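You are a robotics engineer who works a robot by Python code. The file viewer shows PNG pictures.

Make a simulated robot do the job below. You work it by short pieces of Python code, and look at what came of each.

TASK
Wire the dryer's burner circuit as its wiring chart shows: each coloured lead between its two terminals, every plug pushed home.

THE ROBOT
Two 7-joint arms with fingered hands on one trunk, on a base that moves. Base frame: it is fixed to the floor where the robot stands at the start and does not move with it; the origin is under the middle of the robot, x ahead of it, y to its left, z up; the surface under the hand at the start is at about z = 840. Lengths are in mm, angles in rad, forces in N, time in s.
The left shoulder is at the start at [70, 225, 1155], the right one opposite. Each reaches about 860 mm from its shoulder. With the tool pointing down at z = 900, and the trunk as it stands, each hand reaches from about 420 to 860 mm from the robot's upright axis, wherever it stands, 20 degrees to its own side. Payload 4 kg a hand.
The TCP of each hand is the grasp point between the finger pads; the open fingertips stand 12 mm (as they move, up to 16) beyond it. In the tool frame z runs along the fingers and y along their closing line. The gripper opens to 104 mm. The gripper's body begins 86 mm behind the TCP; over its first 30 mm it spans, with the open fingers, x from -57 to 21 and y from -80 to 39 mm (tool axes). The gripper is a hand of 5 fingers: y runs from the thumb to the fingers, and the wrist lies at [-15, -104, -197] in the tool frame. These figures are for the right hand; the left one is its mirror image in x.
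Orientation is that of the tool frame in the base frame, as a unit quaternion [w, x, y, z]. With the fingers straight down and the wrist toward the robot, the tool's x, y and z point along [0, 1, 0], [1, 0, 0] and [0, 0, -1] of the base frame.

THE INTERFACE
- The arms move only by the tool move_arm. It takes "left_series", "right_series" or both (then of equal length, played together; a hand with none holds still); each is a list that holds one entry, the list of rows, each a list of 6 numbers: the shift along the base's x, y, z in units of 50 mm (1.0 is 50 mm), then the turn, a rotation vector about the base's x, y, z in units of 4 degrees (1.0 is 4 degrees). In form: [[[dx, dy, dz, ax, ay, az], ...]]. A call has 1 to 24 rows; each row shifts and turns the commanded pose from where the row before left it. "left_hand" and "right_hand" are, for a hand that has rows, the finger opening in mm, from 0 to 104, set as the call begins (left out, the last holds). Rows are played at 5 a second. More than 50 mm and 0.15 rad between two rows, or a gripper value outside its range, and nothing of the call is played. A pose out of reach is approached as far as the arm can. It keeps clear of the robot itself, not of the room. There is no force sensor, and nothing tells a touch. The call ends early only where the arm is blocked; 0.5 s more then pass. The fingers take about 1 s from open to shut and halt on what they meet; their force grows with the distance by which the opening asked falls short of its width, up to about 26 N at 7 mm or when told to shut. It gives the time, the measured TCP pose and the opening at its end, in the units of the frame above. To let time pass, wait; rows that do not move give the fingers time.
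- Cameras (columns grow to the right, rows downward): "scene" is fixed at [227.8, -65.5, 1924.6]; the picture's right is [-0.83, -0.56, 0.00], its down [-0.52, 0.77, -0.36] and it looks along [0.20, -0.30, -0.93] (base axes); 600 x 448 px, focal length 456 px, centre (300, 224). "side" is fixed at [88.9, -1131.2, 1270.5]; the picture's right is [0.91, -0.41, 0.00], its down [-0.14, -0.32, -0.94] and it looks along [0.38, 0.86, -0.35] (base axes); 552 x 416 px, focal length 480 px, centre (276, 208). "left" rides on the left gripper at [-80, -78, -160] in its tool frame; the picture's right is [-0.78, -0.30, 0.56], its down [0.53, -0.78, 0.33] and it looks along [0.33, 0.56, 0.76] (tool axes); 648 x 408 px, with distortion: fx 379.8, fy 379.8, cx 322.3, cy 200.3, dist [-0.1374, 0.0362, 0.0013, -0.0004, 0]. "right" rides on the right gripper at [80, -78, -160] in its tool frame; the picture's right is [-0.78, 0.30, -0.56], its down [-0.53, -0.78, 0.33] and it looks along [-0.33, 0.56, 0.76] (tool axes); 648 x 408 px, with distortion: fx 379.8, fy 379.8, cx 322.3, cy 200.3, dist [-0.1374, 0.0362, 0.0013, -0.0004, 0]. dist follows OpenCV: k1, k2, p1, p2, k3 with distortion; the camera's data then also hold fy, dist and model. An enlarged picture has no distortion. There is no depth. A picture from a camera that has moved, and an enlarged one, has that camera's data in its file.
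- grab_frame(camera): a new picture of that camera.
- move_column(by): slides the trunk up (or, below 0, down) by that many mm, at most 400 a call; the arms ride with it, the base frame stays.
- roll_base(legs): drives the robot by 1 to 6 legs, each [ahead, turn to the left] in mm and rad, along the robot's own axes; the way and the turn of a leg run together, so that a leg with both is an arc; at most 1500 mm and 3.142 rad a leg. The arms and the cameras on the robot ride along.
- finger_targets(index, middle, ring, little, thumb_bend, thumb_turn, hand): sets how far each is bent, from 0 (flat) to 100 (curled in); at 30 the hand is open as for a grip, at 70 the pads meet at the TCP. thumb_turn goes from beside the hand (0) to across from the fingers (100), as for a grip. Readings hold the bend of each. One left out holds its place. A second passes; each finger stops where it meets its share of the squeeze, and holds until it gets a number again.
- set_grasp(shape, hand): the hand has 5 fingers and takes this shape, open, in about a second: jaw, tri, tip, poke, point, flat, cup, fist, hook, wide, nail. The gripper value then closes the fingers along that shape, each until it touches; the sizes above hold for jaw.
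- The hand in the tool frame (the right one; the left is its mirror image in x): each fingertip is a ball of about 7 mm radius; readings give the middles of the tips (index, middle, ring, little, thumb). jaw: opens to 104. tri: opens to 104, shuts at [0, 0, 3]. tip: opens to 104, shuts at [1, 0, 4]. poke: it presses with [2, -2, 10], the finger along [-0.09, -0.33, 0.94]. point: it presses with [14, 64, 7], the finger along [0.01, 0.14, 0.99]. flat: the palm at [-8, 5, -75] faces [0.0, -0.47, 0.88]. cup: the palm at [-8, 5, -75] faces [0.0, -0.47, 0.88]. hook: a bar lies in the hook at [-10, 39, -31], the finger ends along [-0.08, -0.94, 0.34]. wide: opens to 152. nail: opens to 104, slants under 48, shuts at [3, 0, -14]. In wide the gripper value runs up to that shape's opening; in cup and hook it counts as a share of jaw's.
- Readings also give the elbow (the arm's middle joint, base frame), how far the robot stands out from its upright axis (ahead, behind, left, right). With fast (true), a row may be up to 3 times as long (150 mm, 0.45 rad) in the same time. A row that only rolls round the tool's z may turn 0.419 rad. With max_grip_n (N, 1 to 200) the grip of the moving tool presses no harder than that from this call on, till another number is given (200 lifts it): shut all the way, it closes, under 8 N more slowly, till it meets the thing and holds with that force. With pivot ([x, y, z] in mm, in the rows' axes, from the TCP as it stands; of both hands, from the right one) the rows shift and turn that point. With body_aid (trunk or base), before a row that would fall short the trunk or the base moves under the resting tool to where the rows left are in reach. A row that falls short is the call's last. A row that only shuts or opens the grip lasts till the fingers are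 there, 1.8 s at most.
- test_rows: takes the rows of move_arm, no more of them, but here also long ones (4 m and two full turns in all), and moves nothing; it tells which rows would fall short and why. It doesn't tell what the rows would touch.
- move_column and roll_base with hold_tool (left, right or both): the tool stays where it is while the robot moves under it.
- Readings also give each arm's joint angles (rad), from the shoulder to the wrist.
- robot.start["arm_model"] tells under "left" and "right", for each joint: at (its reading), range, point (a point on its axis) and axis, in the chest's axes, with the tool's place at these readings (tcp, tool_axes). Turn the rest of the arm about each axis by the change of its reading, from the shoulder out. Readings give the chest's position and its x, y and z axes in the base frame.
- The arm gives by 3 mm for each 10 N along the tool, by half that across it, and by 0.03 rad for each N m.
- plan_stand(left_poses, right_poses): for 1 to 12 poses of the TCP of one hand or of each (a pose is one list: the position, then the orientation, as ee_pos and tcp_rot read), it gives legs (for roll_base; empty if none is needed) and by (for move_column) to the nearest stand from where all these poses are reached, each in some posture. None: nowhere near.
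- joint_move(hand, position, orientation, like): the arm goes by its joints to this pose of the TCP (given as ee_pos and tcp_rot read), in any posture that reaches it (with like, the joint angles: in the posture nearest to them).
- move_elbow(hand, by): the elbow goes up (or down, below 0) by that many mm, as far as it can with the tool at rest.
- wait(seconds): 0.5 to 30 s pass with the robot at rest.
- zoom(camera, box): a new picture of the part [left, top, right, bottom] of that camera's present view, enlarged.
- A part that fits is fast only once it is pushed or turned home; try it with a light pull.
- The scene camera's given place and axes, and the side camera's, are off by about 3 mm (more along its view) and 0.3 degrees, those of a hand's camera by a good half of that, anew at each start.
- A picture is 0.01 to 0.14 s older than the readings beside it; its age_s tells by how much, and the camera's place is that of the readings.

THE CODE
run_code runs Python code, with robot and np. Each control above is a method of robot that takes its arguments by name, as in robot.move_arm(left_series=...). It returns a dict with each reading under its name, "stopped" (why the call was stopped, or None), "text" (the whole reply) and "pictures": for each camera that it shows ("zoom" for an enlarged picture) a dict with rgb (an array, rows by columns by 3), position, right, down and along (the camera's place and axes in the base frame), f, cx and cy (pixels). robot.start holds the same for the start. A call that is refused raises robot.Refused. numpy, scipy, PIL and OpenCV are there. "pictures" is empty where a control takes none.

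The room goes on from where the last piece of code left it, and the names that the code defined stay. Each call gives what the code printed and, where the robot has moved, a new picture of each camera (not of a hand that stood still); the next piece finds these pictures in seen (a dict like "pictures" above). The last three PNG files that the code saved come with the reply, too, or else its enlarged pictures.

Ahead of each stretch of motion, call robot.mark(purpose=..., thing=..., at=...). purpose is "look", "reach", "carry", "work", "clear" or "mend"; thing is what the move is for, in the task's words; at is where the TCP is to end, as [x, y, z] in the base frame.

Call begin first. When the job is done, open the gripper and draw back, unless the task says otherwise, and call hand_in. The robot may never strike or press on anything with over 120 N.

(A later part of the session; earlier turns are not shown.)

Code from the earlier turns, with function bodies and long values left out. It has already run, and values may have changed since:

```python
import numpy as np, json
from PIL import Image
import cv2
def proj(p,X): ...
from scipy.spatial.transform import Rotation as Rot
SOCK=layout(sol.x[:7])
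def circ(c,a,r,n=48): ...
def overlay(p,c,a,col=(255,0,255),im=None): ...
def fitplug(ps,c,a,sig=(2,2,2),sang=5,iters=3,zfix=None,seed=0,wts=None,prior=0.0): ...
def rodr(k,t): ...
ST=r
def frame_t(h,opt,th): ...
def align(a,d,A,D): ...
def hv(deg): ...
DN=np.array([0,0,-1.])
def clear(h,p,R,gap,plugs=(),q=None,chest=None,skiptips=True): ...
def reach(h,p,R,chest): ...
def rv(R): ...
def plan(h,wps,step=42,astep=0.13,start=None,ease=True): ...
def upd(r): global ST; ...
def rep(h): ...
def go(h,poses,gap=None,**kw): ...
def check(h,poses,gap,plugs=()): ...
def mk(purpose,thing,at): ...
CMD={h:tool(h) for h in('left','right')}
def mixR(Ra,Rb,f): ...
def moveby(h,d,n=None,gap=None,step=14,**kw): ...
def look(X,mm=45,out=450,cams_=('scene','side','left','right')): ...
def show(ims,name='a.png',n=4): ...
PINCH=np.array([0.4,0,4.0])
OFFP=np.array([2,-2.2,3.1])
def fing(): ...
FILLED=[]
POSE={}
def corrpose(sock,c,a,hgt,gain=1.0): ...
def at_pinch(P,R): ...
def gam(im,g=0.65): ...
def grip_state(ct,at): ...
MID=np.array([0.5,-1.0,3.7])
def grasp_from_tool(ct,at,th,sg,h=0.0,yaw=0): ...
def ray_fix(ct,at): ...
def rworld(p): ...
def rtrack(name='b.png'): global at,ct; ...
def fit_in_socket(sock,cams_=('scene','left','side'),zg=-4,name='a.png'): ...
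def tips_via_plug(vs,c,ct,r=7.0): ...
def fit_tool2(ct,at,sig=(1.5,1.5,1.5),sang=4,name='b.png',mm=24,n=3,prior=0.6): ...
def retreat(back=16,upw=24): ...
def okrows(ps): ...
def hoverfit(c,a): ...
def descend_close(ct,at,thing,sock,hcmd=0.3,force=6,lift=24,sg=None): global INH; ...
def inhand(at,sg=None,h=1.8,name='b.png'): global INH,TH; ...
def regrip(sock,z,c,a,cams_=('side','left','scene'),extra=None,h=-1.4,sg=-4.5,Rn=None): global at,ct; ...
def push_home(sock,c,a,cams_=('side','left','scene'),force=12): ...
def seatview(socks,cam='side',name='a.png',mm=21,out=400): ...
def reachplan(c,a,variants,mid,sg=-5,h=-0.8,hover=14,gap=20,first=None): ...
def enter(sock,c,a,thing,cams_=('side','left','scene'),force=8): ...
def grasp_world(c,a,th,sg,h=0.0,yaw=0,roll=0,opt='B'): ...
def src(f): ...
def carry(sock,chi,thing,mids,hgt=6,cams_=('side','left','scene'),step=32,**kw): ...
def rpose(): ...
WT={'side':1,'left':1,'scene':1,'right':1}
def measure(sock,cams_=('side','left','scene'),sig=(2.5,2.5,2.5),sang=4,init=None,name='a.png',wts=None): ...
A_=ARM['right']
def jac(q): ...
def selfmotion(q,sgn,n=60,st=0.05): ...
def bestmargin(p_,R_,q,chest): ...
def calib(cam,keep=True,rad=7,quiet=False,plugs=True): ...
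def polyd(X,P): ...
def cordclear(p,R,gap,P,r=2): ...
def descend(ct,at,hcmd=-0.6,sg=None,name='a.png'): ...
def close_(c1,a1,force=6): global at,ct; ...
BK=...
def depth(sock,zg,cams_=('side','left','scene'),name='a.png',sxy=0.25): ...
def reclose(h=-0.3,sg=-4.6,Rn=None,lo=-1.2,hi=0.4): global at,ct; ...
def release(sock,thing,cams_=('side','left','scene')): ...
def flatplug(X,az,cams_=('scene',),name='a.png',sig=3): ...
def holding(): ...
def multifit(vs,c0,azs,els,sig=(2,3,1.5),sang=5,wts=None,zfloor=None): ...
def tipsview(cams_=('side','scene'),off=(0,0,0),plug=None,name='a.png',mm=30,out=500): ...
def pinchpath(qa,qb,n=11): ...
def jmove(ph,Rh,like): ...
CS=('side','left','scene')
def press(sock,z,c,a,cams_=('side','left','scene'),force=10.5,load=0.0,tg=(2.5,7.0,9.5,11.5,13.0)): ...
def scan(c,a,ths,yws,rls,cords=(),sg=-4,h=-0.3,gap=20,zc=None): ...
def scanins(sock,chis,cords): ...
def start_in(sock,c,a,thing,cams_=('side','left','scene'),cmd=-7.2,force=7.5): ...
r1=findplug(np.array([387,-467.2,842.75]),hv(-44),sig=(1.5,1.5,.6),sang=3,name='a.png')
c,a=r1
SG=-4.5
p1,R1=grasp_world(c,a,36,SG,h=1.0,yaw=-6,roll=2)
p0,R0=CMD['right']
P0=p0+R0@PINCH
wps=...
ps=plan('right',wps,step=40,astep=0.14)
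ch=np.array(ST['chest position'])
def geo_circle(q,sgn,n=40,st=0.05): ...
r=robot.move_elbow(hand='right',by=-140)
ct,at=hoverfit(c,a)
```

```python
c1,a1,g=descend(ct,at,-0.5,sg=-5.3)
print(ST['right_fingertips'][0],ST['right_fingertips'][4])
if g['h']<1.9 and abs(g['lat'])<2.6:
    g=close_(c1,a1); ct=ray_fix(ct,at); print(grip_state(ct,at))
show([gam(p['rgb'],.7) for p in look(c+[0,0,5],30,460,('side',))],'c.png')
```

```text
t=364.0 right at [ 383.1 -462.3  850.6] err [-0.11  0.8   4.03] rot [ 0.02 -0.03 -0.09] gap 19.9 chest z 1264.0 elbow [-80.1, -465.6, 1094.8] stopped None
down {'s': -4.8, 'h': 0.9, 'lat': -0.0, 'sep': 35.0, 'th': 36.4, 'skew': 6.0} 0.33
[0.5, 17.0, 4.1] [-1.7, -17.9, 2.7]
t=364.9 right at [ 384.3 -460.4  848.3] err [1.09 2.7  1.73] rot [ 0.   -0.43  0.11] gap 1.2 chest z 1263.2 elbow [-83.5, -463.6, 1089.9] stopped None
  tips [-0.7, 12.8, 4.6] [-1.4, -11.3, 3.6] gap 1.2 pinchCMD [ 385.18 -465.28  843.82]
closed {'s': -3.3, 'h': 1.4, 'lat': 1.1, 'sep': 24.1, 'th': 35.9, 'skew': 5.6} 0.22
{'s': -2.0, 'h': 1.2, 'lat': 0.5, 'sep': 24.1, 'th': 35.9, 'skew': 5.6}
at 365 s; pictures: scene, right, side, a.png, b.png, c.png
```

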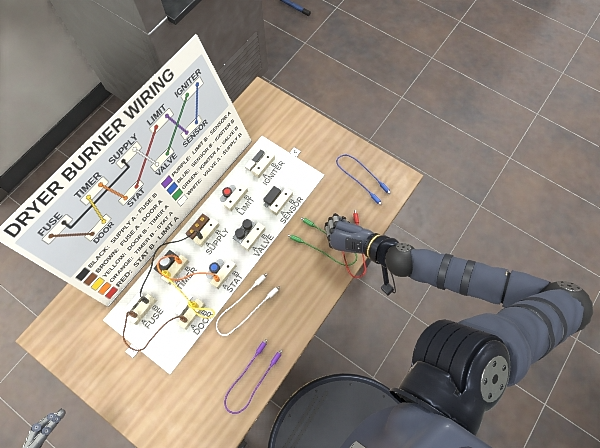

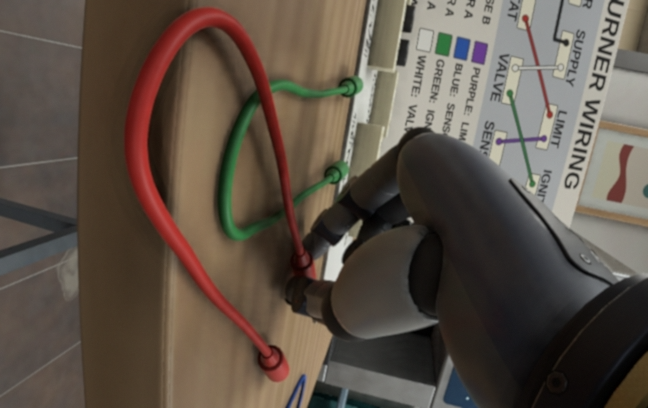

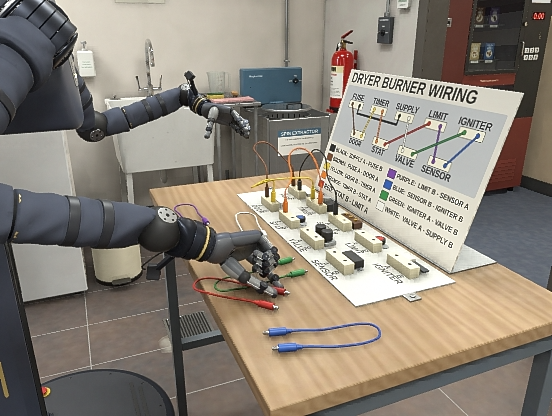

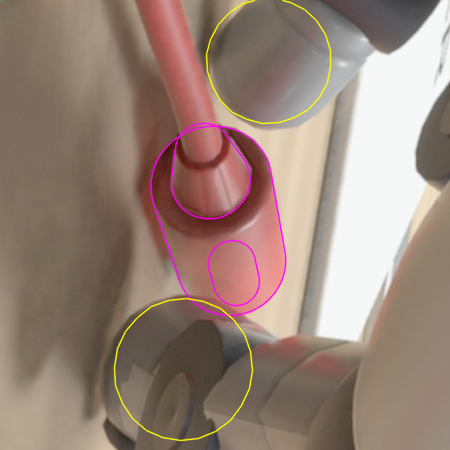

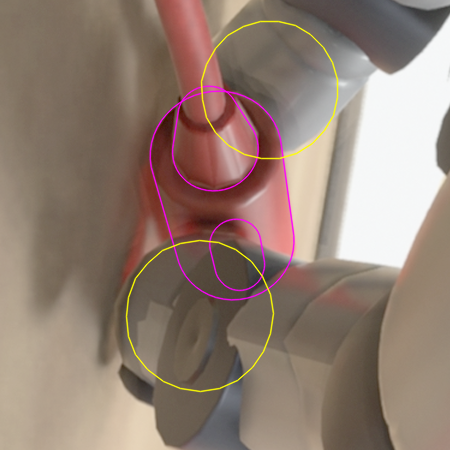

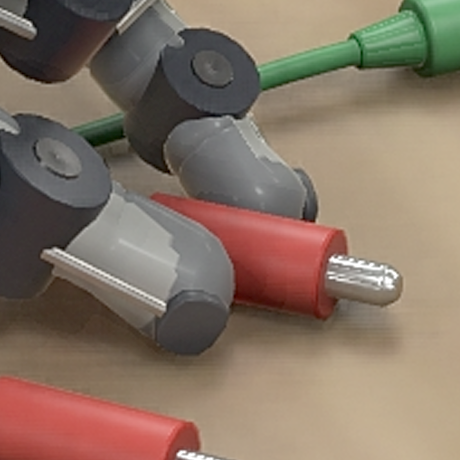

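```python
INH=(ct,at); TH=35.9
OC=[(542,-171,897),(543,-168,925),(560,-145,975),(595,-125,1003),(630,-135,975),(644,-153,920),(644,-155,897)]
scanins('STAT B',(55,70,85,100),(OC,))
mk('carry','red lead plug',SOCK['STAT B']+[0,0,30])
moveby('right',[0,2,18],2); fing()
ct,at,s_=fit_tool2(ct,at,(1,1,1),3,mm=22); ct=ray_fix(ct,at); g=grip_state(ct,at); print(g,s_)
if holding() and g['h']<2.6:
    INH=(ct,at); TH=g['th']; SKIP=['STAT B']; WT['side']=1
    r_=carry('STAT B',85,'red lead plug',[((405,-410,930),.38),((455,-285,960),.85),((518,-224,928),1.)],step=38,cams_=CS)
    if r_ is not None:
        c,a=r_; ct,at,s_=fit_tool2(ct,at,(1,1,1),4,mm=22); print(grip_state(ct,at),s_,ST['right_joint angles'])
```

```text
55 0.57 blk (10.5, 1) plg (19.8, 3) chart (150.5, 1) [(24.7, 3)]
70 0.66 blk (8.1, 14) plg (24.6, 3) chart (144.6, 2) [(29.5, 3)]
85 0.79 blk (7.3, 14) plg (29.3, 3) chart (139.9, 2) [(33.9, 0)]
100 0.94 blk (9.1, 1) plg (25.5, 0) chart (135.5, 8) [(29.7, 0)]
t=365.7 right at [ 383.2 -459.9  864. ] err [-0.01  1.2  -0.57] rot [-0.03 -0.13 -0.07] gap 7.3 chest z 1264.1 elbow [-78.9, -472.1, 1103.2] stopped None
  tips [1.4, 11.4, 3.8] [-1.4, -11.2, 2.7] gap 7.3 pinchCMD [ 385.18 -463.28  861.82]
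{'s': -1.5, 'h': 1.1, 'lat': 0.5, 'sep': 22.8, 'th': 35.5, 'skew': 5.1} 0.3140311479658159
at home {'table': (42.8, 14), 'chart': (139.2, 2), 'blocks': (12.4, 14), 'plugs': (30.6, 3)}
(19, 0.27, {'table': (25.7, 1, 0), 'chart': (144.7, 2, 18), 'blocks': (27.7, 14, 18), 'plugs': (29.7, 3, 18)})
t=369.8 right at [ 543.3 -217.1  898.3] err [ 1.01 -0.59 -0.39] rot [ 0.01 -0.03  0.06] gap 5.0 chest z 1263.7 elbow [157.4, -457.9, 1044.0] stopped None
  tips [0.9, 11.9, 4.4] [-1.4, -11.2, 2.7] gap 5.0 pinchCMD [ 542.26 -213.84  895.68]
calib left [-0.12 -0.11  0.04 -0.01 -0.01 -0.01] {'SUPPLY B': 0.2, 'LIMIT A': 0.1, 'IGNITER A': 0.0, 'IGNITER B': 0.1, 'FUSE A*': 0.3, 'DOOR A*': 0.1, 'SUPPLY A*': 0.3, 'FUSE B*': 0.5, 'TIMER A*': 0.9, 'STAT A*': 0.4, 'TIMER B*': 0.4}
tip-socket [ 2.21 -3.78  4.37] lean deg (tip toward x,y) [-0.41 -5.46] score 0.28
{'s': -1.2, 'h': 0.7, 'lat': 0.3, 'sep': 23.3, 'th': 37.7, 'skew': 8.9} 0.30750168647926784 [0.302, 0.808, -0.456, 1.765, 1.009, -0.88, 0.73]
at 374 s; pictures: scene, right, side, a.png, b.png
```

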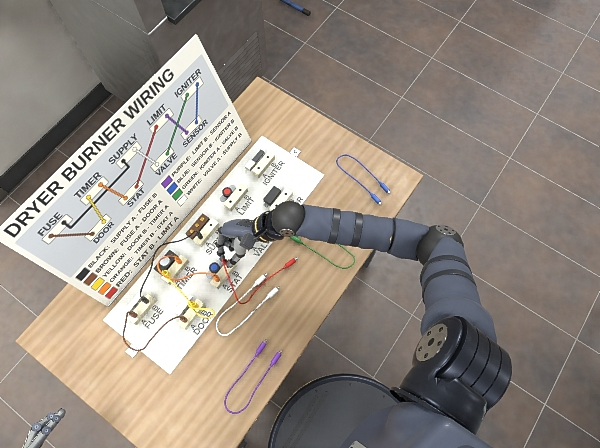

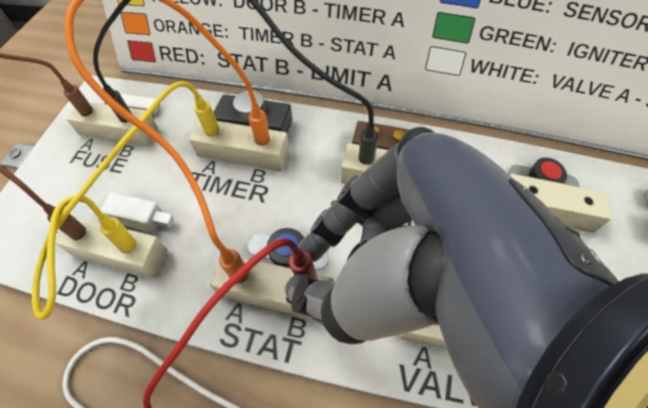

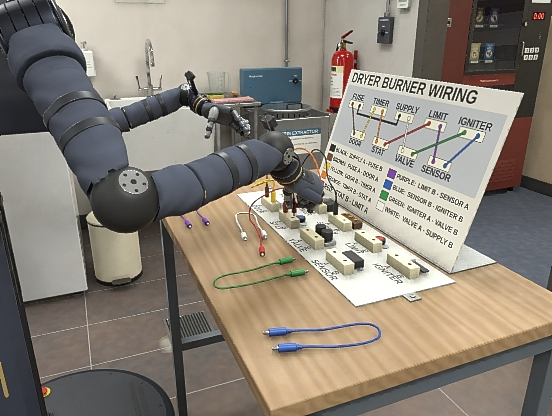

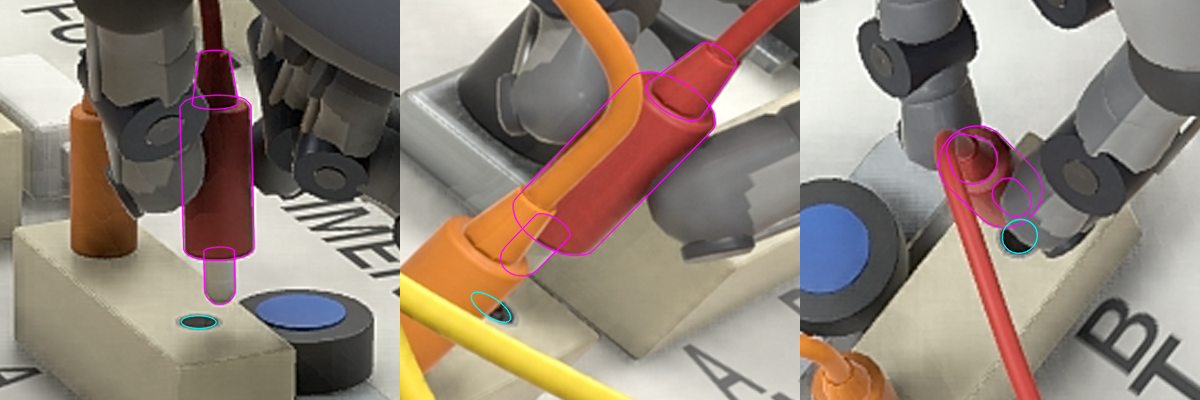

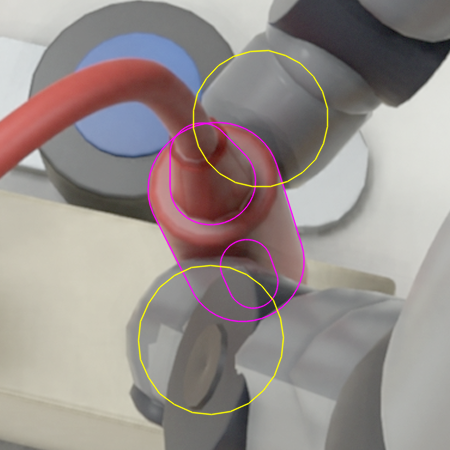

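```python
r_=start_in('STAT B',c,a,'red lead plug',CS)
```

```text
t=375.2 right at [ 538.5 -215.5  893.6] err [-1.38 -0.1   0.95] rot [-0.14  0.02  0.21] gap 9.6 chest z 1263.7 elbow [148.3, -459.9, 1043.4] stopped None
tip-socket [-2.18 -0.14 -1.01] lean deg (tip toward x,y) [-3.6  -0.62] score 0.23
NOT IN
at 375 s; pictures: scene, right, side, a.png
```

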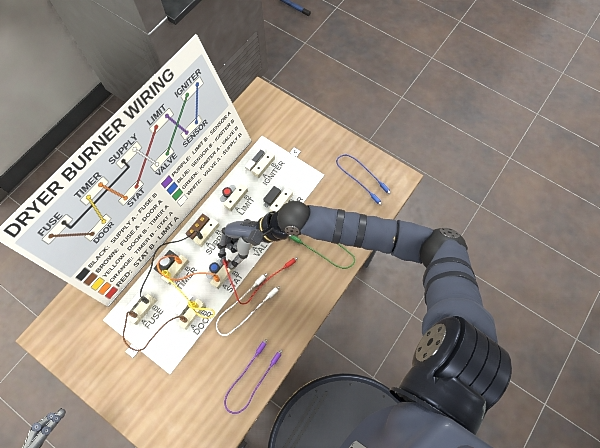

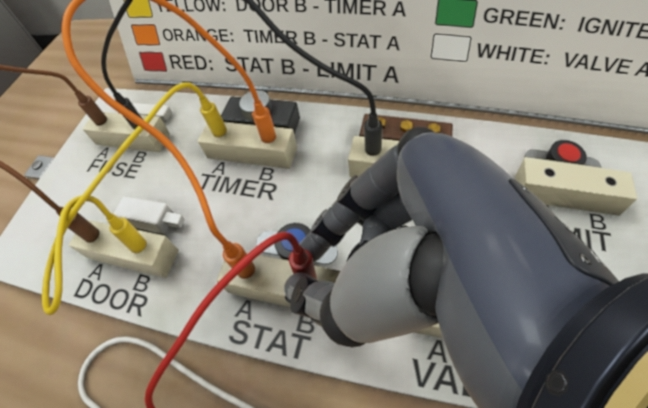

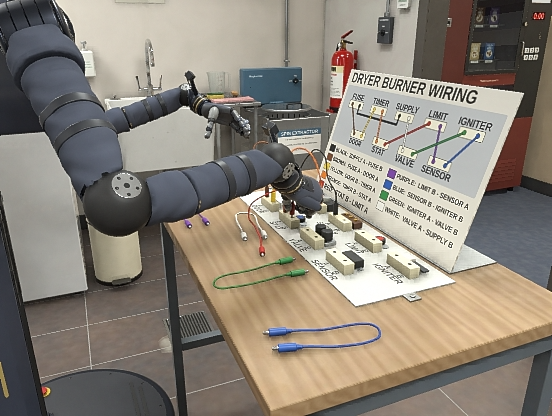

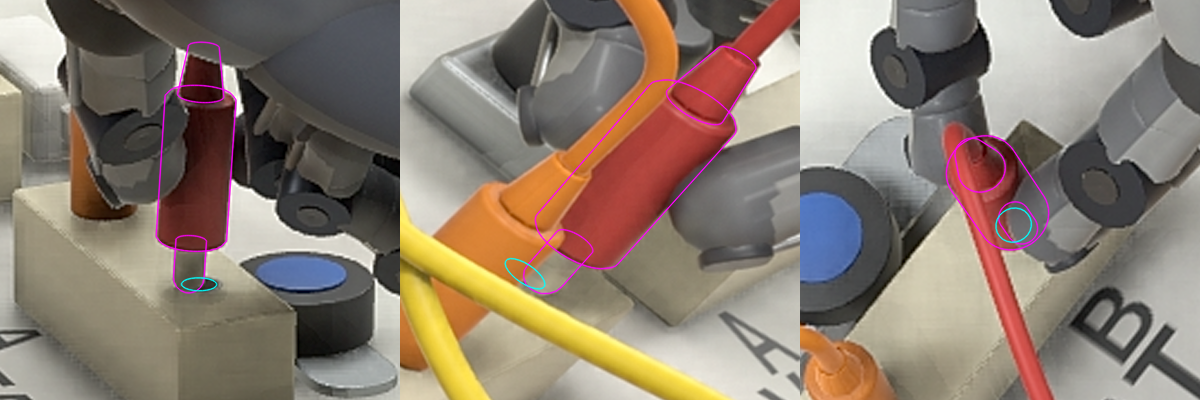

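```python
import inspect
c,a=measure('STAT B',CS,sig=(1.5,1.5,.8),sang=2.5,init=(SOCK['STAT B']+[-1.5,0,21.6],DN))
rtrack(); print(grip_state(ct,at)); fing(); print(CMD['right'][0],ST['right_ee_pos'])
```

```text
tip-socket [-2.22 -0.19 -0.99] lean deg (tip toward x,y) [-3.74 -0.75] score 0.23
  in-hand shift [ 0.16  0.2  -0.02] turn 2.4 th 37.8 score 0.3
{'s': -2.2, 'h': 0.4, 'lat': 0.4, 'sep': 23.5, 'th': 37.8, 'skew': 6.5}
  tips [1.0, 12.1, 3.4] [0.6, -11.4, 2.5] gap 9.6 pinchCMD [ 539.86 -212.46  889.9 ]
[ 539.88 -215.4   892.65] [538.5, -215.5, 893.6]
at 375 s; pictures: a.png, b.png
```

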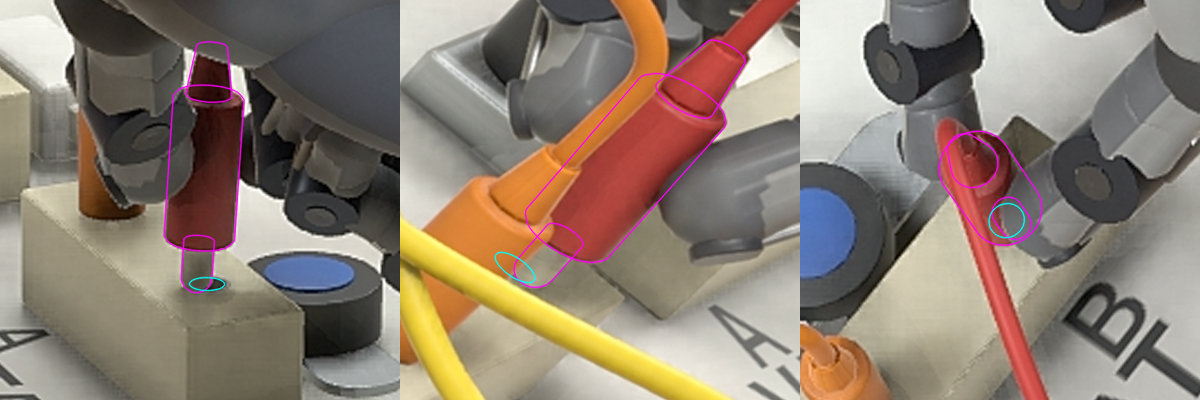

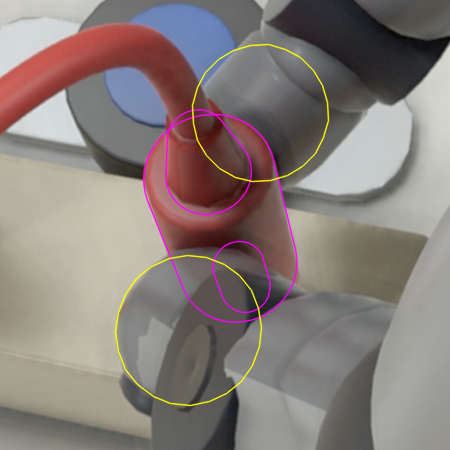

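```python
p,R=corrpose('STAT B',c,a,0.8,0.8); p3,R3=corrpose('STAT B',c,a,-1.9,0.8)
mk('work','red plug into STAT B',p3+[0,0,-8])
go('right',[(p,R),(p3,R3)])
c,a=measure('STAT B',CS,sig=(1,1,1.),sang=2,init=(SOCK['STAT B']+[0,0,20.6],DN)); rtrack(); print(grip_state(ct,at)); fing(); print(CMD['right'][0],ST['right_ee_pos'])
```

```text
t=376.1 right at [ 540.4 -215.1  892.5] err [-0.27  0.39  0.85] rot [0.21 0.   0.01] gap 9.7 chest z 1263.7 elbow [139.7, -456.8, 1039.1] stopped None
tip-socket [ 1.69  3.07 -1.79] lean deg (tip toward x,y) [1.38 2.11] score 0.21
  in-hand shift [0.23 0.19 0.02] turn 2.2 th 39.9 score 0.28
{'s': -2.0, 'h': 0.6, 'lat': 0.6, 'sep': 23.5, 'th': 39.9, 'skew': 6.7}
  tips [1.0, 12.1, 3.4] [0.6, -11.4, 2.5] gap 9.7 pinchCMD [ 540.8  -212.53  888.94]
[ 540.67 -215.49  891.65] [540.4, -215.1, 892.5]
at 376 s; pictures: scene, side, a.png, b.png
```

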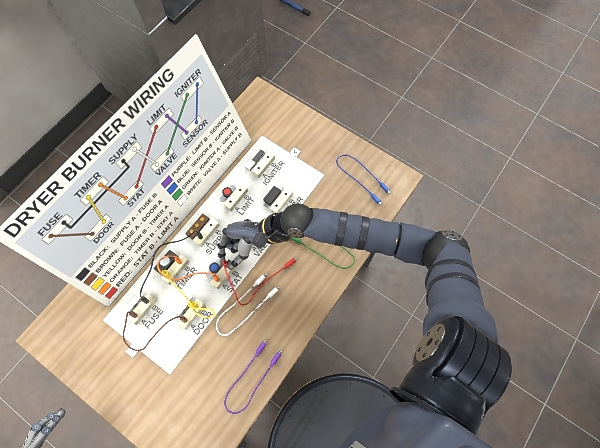

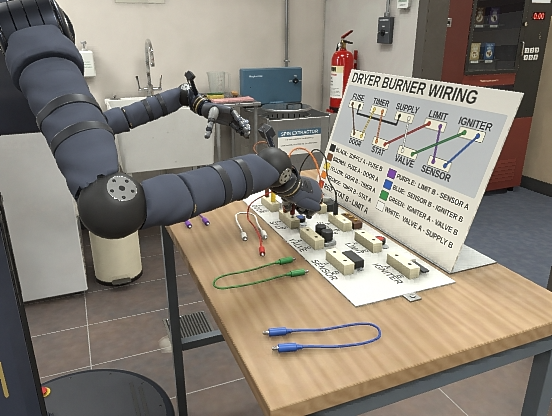

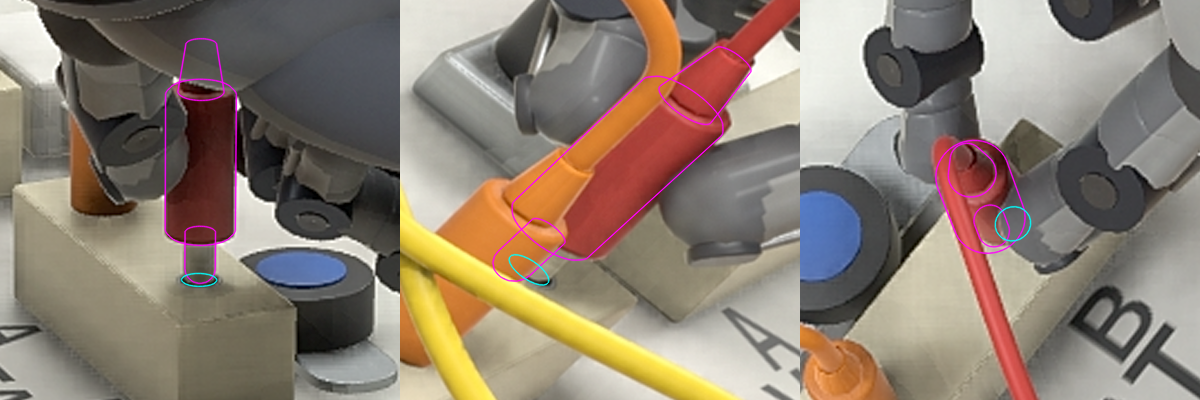

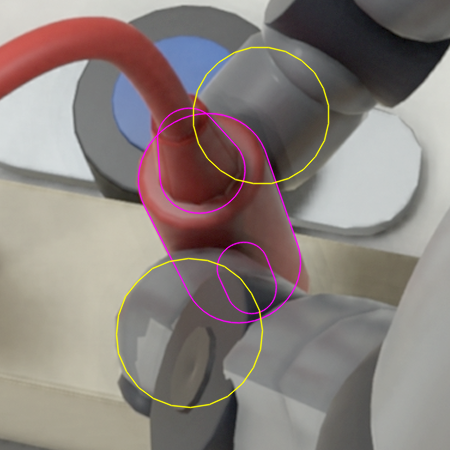

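```python
S=SOCK['STAT B']; vs=look(S+[0,0,3],12,500,('side','left'))
ims=[]
for p in vs:
    im=gam(p['rgb'],.65)
    E=np.round((proj(p,circ(S,DN,3.0,24))-.5)*16).astype(np.int32)
    for e in E: cv2.circle(im,tuple(int(x) for x in e),14,(0,255,255),-1,cv2.LINE_AA,4)
    ims.append(im)
show(ims,'b.png')
z,c,a=depth('STAT B',-1.5,CS)
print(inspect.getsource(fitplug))
```

```text
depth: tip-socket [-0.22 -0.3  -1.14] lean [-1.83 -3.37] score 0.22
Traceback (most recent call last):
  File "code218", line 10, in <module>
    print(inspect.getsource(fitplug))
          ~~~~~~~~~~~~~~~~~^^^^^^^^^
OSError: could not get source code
at 376 s; pictures: b.png, a.png
```

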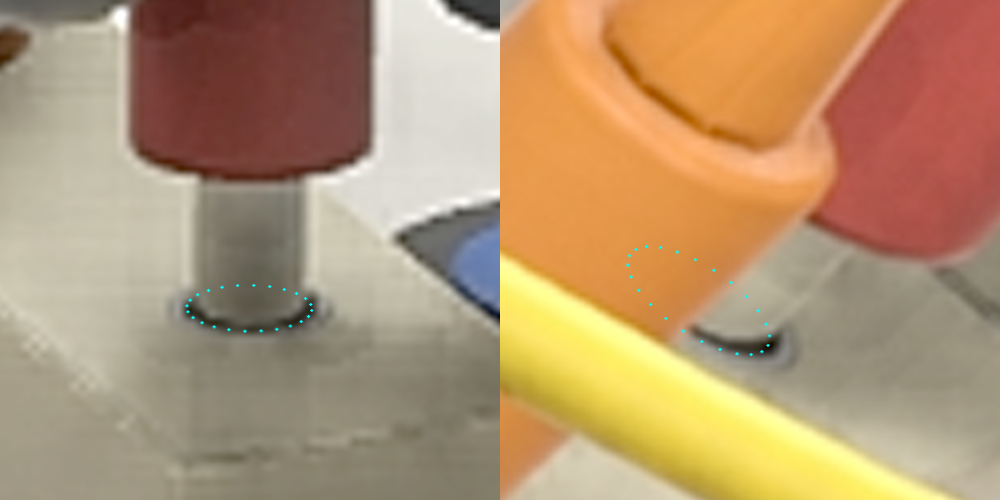

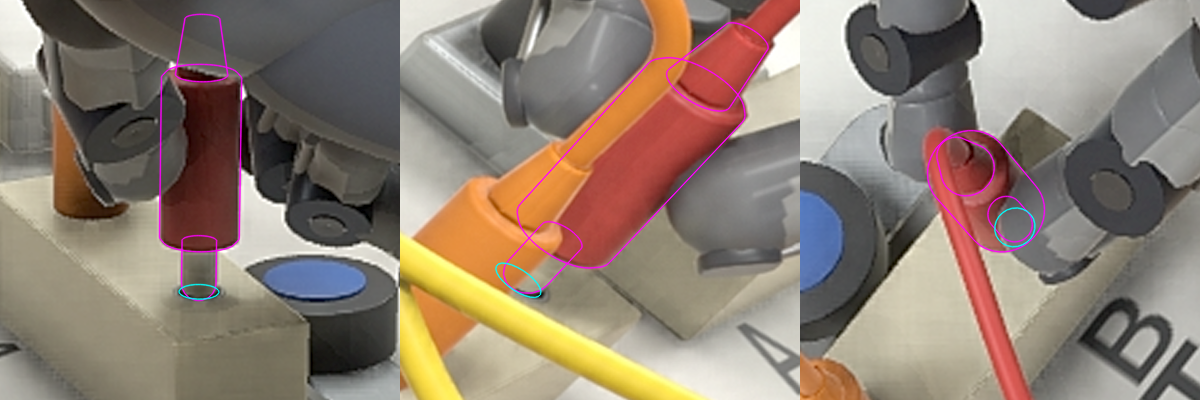

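```python
moveby('right',np.r_[np.clip(a[:2]*20,-1,1),-5.4],2,gap=0,max_grip_n=7.5); fing()
z,c,a=depth('STAT B',-3.5,CS); rtrack(); print(grip_state(ct,at))
```

```text
t=377.1 right at [ 539.8 -214.9  888.5] err [-0.23  1.59  2.25] rot [ 0.06 -0.05  0.16] gap 8.9 chest z 1264.2 elbow [139.3, -459.4, 1038.2] stopped None
  tips [1.2, 11.3, 3.8] [-0.2, -9.7, 2.8] gap 8.9 pinchCMD [ 540.16 -213.53  883.54]
depth: tip-socket [ 0.   -0.12 -2.62] lean [-0.92 -5.4 ] score 0.18
  in-hand shift [ 1.04 -0.95  0.93] turn 2.2 th 42.1 score 0.21
{'s': -1.3, 'h': 2.2, 'lat': -0.7, 'sep': 21.1, 'th': 42.1, 'skew': 7.2}
at 377 s; pictures: scene, right, side, a.png, b.png
```

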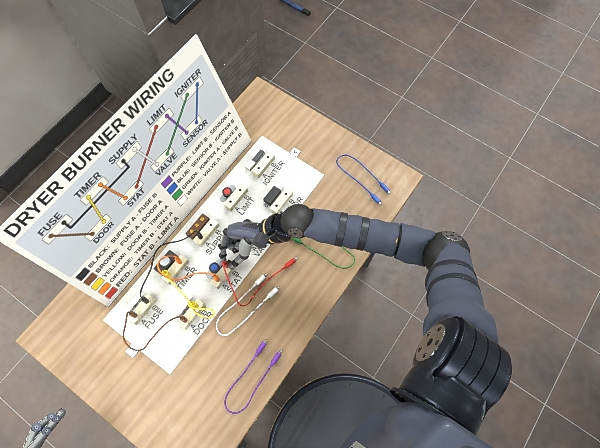

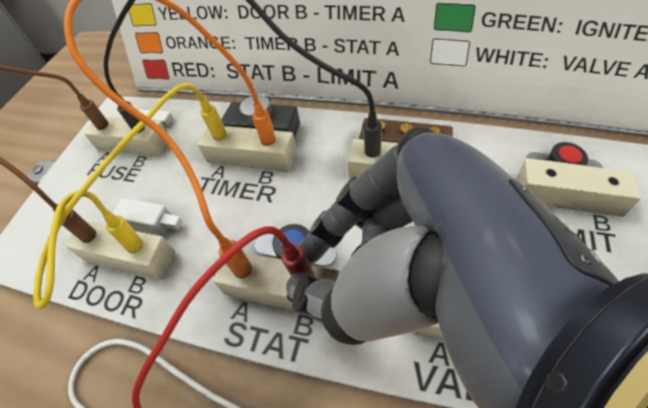

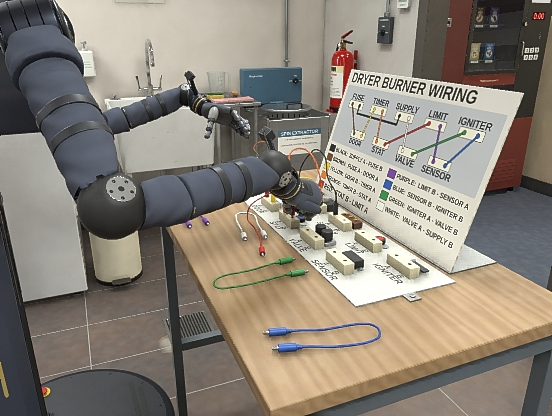

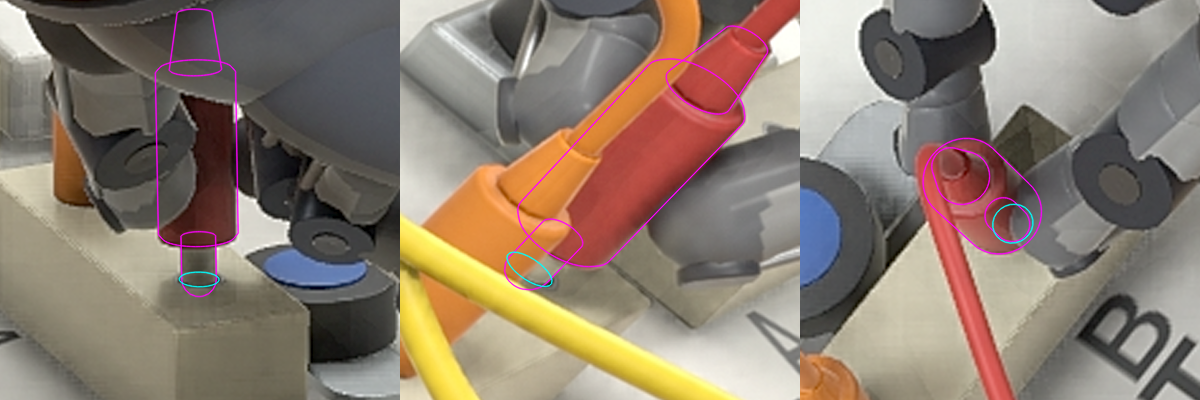

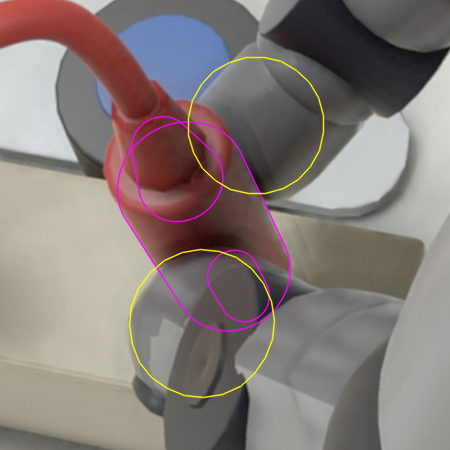

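```python
moveby('right',[0,-2.4,-0.4],1); fing()
z,c,a=depth('STAT B',-3.0,CS); ct,at,s_=fit_tool2(ct,at,(1.3,1.3,1.3),3,'b.png',mm=22); print(grip_state(ct,at),s_)
```

```text
t=378.1 right at [ 541.4 -217.8  887.3] err [1.37 1.09 1.45] rot [0.06 0.1  0.22] gap 5.6 chest z 1264.2 elbow [137.3, -460.3, 1037.4] stopped None
  tips [1.4, 5.8, 2.9] [-1.1, -4.5, 0.6] gap 5.6 pinchCMD [ 540.16 -215.93  883.14]
depth: tip-socket [ 0.16  0.05 -2.17] lean [-2.53  2.81] score 0.08
{'s': -2.2, 'h': 4.9, 'lat': 0.5, 'sep': 10.8, 'th': 40.8, 'skew': 7.6} 0.1276282805575527
at 378 s; pictures: scene, side, a.png, b.png
```

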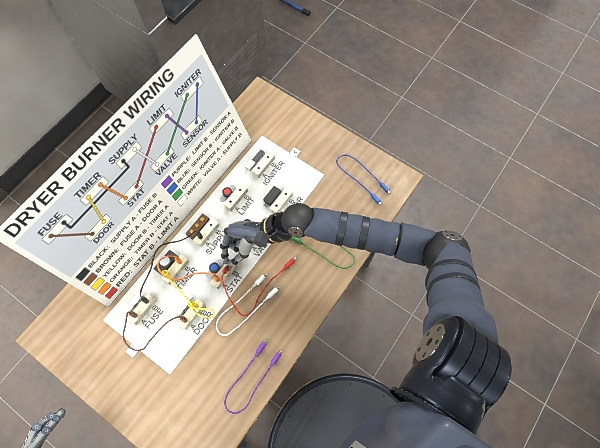

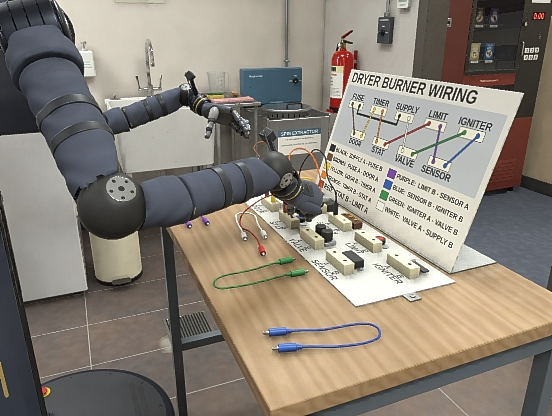

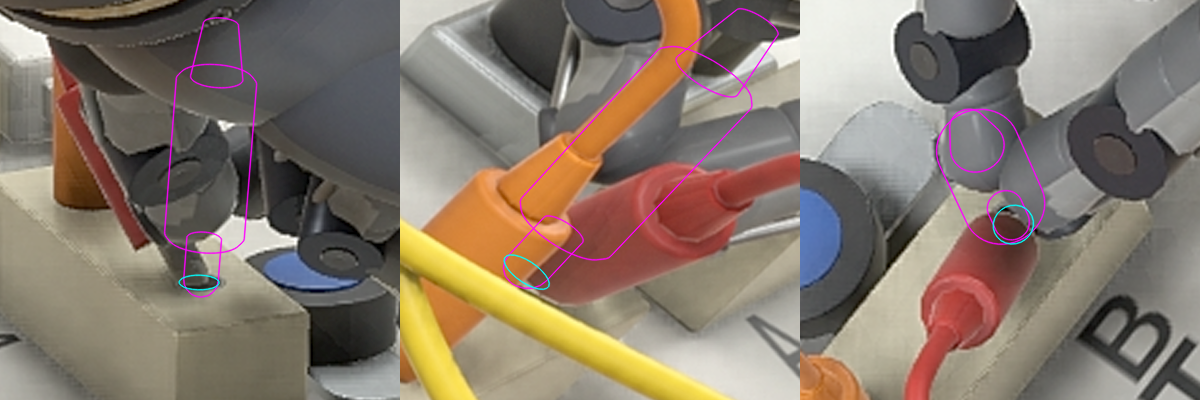

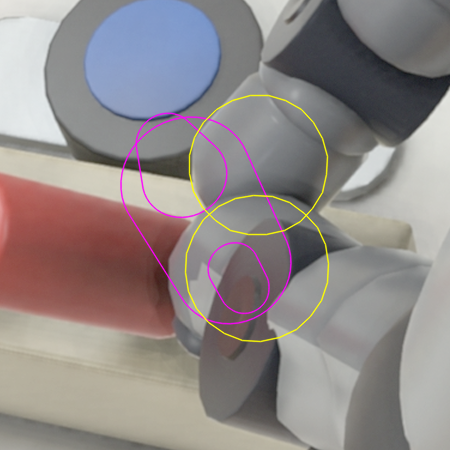

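```python
S=SOCK['STAT B']; calib('right',False,quiet=True)
CS4=('side','left','scene','right')
vs=look(S+[-6,8,18],38,400,CS4); POSE.pop('right',None)
res=[]
for tx,ty in[(-.35,.35),(-.45,.45),(-.3,.5),(-.5,.3)]:
    u=np.array([tx,ty,np.sqrt(1-tx*tx-ty*ty)]); res.append(fitplug(vs,S+[0,0,-1.5]+u*22.3,-u,(2,2,2),6,wts=[.3,1,1,1],seed=len(res)))
res.sort(key=lambda r:-r[2])
for r_ in res: print(r_[0],r_[1],'tip',r_[0]+r_[1]*22.3-S,round(r_[2],3))
c,a=res[0][:2]
show([overlay(p,c,a,im=gam(p['rgb'],.75)) for p in vs],'a.png')
r=robot.grab_frame(camera='right'); Image.fromarray(r['pictures']['right']['rgb']).save('b.png')
r=robot.grab_frame(camera='left'); Image.fromarray(r['pictures']['left']['rgb']).save('c.png')
```

```text
[ 534.49 -199.13  880.14] [ 0.28 -0.52 -0.81] tip [ 0.07  0.61 -1.05] 0.208
[ 534.45 -199.12  880.33] [ 0.28 -0.51 -0.81] tip [ 0.    0.69 -0.91] 0.205
[ 534.44 -199.12  880.27] [ 0.28 -0.51 -0.81] tip [ 0.02  0.68 -0.95] 0.204
[ 533.99 -199.45  881.19] [ 0.3  -0.46 -0.83] tip [ 0.04  1.46 -0.53] 0.168
at 378 s; pictures: a.png, b.png, c.png
```

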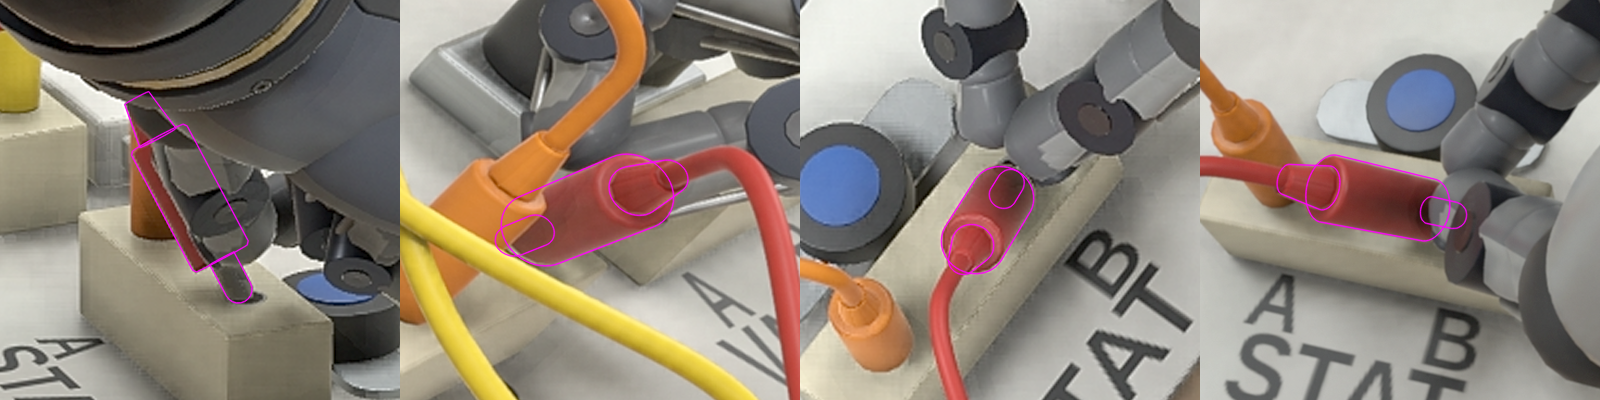

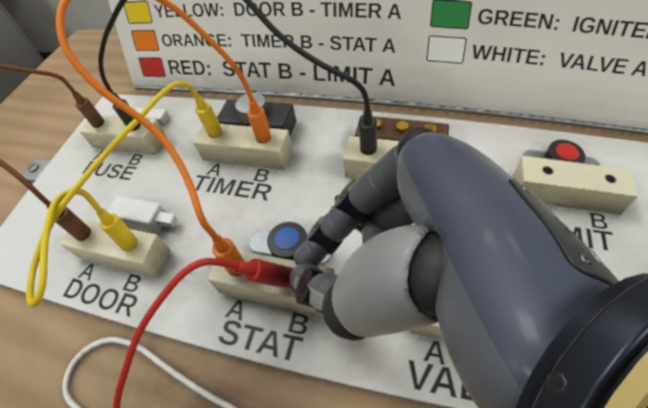

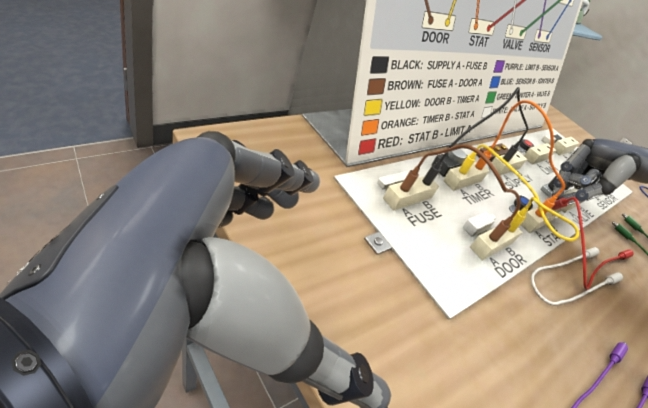

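```python
cR,aR=c.copy(),a.copy()
# red cord from the plug's top: triangulate roughly from its known shape
top=cR-aR*21; RC=np.array([top,top+[-6,7,8],top+[-18,9,9],top+[-34,8,0],top+[-55,0,-22]])
vs=look(top+[-20,0,0],70,400,('left','scene','right'))
ims=[]
for p in vs:
    im=gam(p['rgb'],.8); cv2.polylines(im,[np.round((proj(p,RC)-.5)*16).astype(np.int32)],False,(0,255,0),1,cv2.LINE_AA,4); ims.append(im)
show(ims,'a.png')
ch=np.array(ST['chest position'])
def pose_on(c,a,th,chi,sg,h):
    "grasp on a plug (c,a) that, turned upright by the shortest way, has the hand at azimuth chi"
    Q=Rot.from_rotvec(np.cross(DN,a)/max(1e-9,np.linalg.norm(np.cross(DN,a)))*np.arccos(np.clip(a@DN,-1,1))).as_matrix()
    dw=Q@hv(chi); R=align(*frame_t('right','B',th),a,dw); return c+a*sg-dw*h-R@MID+OFFP,R
S=SOCK['STAT B']
for th in(40,46,52):
    for chi in(70,85,100,115):
        p1,R1=pose_on(cR,aR,th,chi,-4.5,-0.6); b=reach('right',p1,R1,ch); cl=clear('right',p1-OFFP,R1,22,FILLED)
        p2,R2=pose_on(S+[0,0,22.3-9.5-3],DN+[1e-6,0,0],th,chi,-4.5,-0.6); b2=reach('right',p2,R2,ch); c2=clear('right',p2-OFFP,R2,22,FILLED)
        print(th,chi,'|',None if b is None else round(b[0],2),'blk',cl['blocks'],'plg',cl['plugs'],'cord',cordclear(p1-OFFP,R1,22,OC),cordclear(p1-OFFP,R1,22,RC),'turn',round(np.degrees(np.linalg.norm(rv(R1@CMD['right'][1].T)))),'| home',None if b2 is None else round(b2[0],2),c2['blocks'],c2['plugs'])
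```

```text
40 70 | 0.5 blk (30.6, 4) plg (15.4, 0) cord (19.9, 0) (0.5, 4) turn 42 | home 0.65 (7.3, 14) (23.7, 3)
40 85 | 0.51 blk (28.9, 1) plg (11.8, 0) cord (16.1, 0) (8.2, 4) turn 39 | home 0.79 (6.8, 14) (28.0, 3)
40 100 | 0.58 blk (24.5, 1) plg (7.6, 0) cord (11.9, 0) (12.3, 3) turn 41 | home 0.96 (9.5, 14) (25.3, 0)
40 115 | 0.69 blk (19.6, 1) plg (3.0, 0) cord (7.2, 2) (12.3, 3) turn 48 | home 0.82 (13.3, 1) (20.3, 0)
46 70 | 0.51 blk (30.4, 4) plg (15.4, 0) cord (20.0, 0) (3.0, 4) turn 38 | home 0.69 (1.1, 14) (23.7, 3)
46 85 | 0.54 blk (29.2, 1) plg (11.8, 0) cord (16.4, 0) (10.2, 4) turn 34 | home 0.84 (0.1, 14) (28.0, 3)
46 100 | 0.62 blk (24.9, 1) plg (7.9, 0) cord (12.4, 0) (12.4, 3) turn 36 | home 0.95 (4.0, 14) (25.3, 0)
46 115 | 0.74 blk (20.1, 1) plg (3.4, 0) cord (8.5, 0) (12.4, 3) turn 44 | home 0.77 (9.6, 12) (20.3, 0)
52 70 | 0.54 blk (29.9, 4) plg (15.4, 0) cord (20.0, 0) (5.4, 4) turn 34 | home 0.73 (-4.3, 14) (23.8, 3)
52 85 | 0.57 blk (29.5, 1) plg (11.8, 0) cord (16.7, 0) (12.2, 4) turn 30 | home 0.87 (-6.3, 14) (28.1, 3)
52 100 | 0.66 blk (25.2, 1) plg (7.9, 0) cord (13.0, 0) (12.5, 3) turn 32 | home 0.91 (-1.4, 14) (25.3, 0)
52 115 | 0.8 blk (20.4, 1) plg (3.7, 0) cord (9.2, 0) (12.5, 3) turn 40 | home 0.72 (4.5, 12) (20.4, 0)
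at 378 s; pictures: a.png
```

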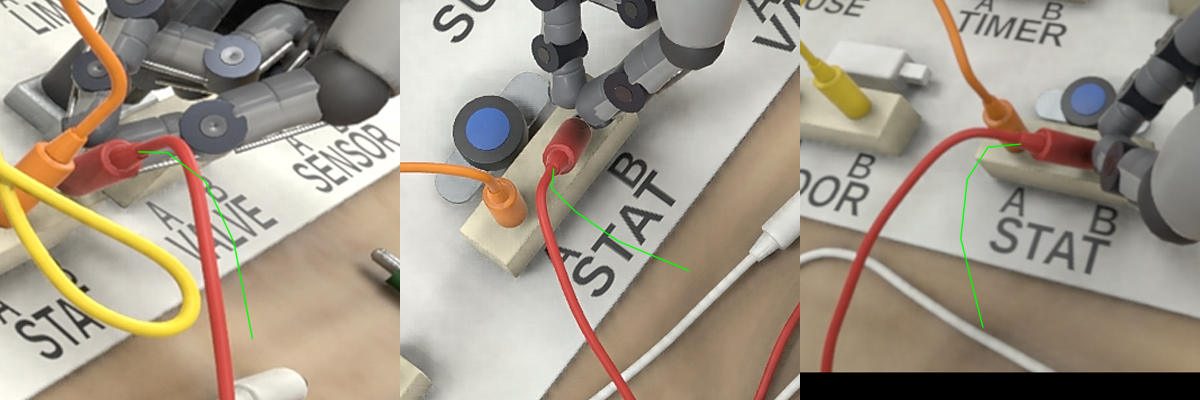

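```python
RC=np.array([top,top+[-4,8,7],top+[-12,17,8],top+[-28,26,-2],top+[-55,32,-25]])
p1,R1=pose_on(cR,aR,41,92,-4.5,-0.6)
Q=Rot.from_rotvec(np.cross(DN,aR)/np.linalg.norm(np.cross(DN,aR))*np.arccos(aR@DN)).as_matrix(); dw=Q@hv(92); print(dw)
ph=p1-dw*15; P1=ph+R1@PINCH; p0,R0=CMD['right']; P0=p0+R0@PINCH; print(P0,P1)
ps=plan('right',[at_pinch(P0+(P1-P0)*0.4+[0,-2,2],mixR(R0,R1,0.33)),at_pinch(P0+(P1-P0)*0.75+[0,-1,1],mixR(R0,R1,0.67)),(ph,R1)],step=10,astep=0.125)
def dplug(x,c,a):
    s=np.clip((x-c)@a,-21,22); return np.linalg.norm(x-c-a*s)
for p,R in ps:
    f=np.array([[1,18,3],[0.5,-18,2.5]]); X=p-OFFP+f@R.T
    print([round(dplug(x,cR,aR)-13,1) for x in X],clear('right',p-OFFP,R,22,FILLED)['blocks'],cordclear(p-OFFP,R,22,RC),cordclear(p-OFFP,R,22,OC))
print(okrows(ps))
```

```text
[ 0.05  0.85 -0.53]
[ 540.16 -215.93  883.14] [ 535.61 -211.18  894.41]
[np.float64(10.7), np.float64(7.7)] (11.4, 14) (19.6, 3) (37.7, 0)
[np.float64(11.9), np.float64(8.9)] (21.1, 13) (19.2, 3) (36.1, 0)
[np.float64(12.7), np.float64(9.7)] (26.2, 1) (18.8, 3) (34.3, 0)
[np.float64(12.4), np.float64(9.8)] (29.0, 1) (18.2, 3) (32.1, 0)
[np.float64(12.0), np.float64(9.8)] (31.4, 1) (17.6, 3) (30.0, 0)
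[np.float64(11.5), np.float64(9.8)] (33.2, 1) (17.3, 3) (27.9, 0)
[np.float64(11.1), np.float64(9.8)] (34.3, 1) (17.1, 3) (26.2, 1)
[np.float64(10.9), np.float64(9.8)] (34.9, 1) (17.0, 3) (25.0, 1)
True
at 378 s; pictures: scene, side
```

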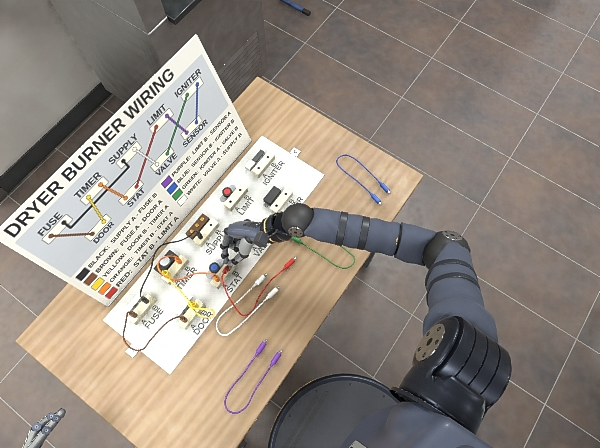

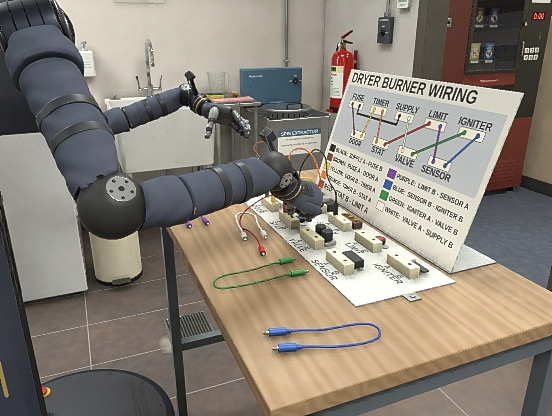

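```python
mk('mend','red plug leaning in STAT B',p1)
go('right',ps,gap=20); fing(); print(np.round(ST['right_joints'],2) if 'right_joints' in ST else [k for k in ST if 'right' in k])
calib('right',False,quiet=True)
vs=look(S+[-6,8,18],38,400,CS4); POSE.pop('right',None)
cR,aR,s_=fitplug(vs,cR,aR,(1.5,1.5,1.5),4,wts=[.7,1,1,1]); print(cR,aR,'tip',cR+aR*22.3-S,s_)
show([overlay(p,cR,aR,im=gam(p['rgb'],.75)) for p in vs],'a.png')
ct,at=hoverfit(cR,aR)
```

```text
t=380.0 right at [ 534.  -211.5  898.4] err [-0.71  0.74  0.22] rot [-0.21  0.16  0.11] gap 22.0 chest z 1264.2 elbow [132.8, -444.8, 1026.0] stopped None
  tips [1.0, 17.5, 3.9] [0.2, -18.4, 3.1] gap 22.0 pinchCMD [ 535.61 -211.18  894.41]
['right_ee_pos', 'right_tcp_rot', 'right_finger_gap', 'right_shape', 'right_bend', 'right_fingertips', 'right_joint angles', 'right_elbow', "right joints allow a turn about the tool's z of"]
[ 534.59 -199.18  880.17] [ 0.28 -0.52 -0.81] tip [ 0.2   0.52 -0.99] 0.29085580149004536
{'s': -4.3, 'h': 15.9, 'lat': -0.7, 'sep': 35.9, 'th': 41.5, 'skew': 0.2} 0.39 offset [-0.72  1.28 -0.64]
at 380 s; pictures: scene, right, side, a.png, b.png
```

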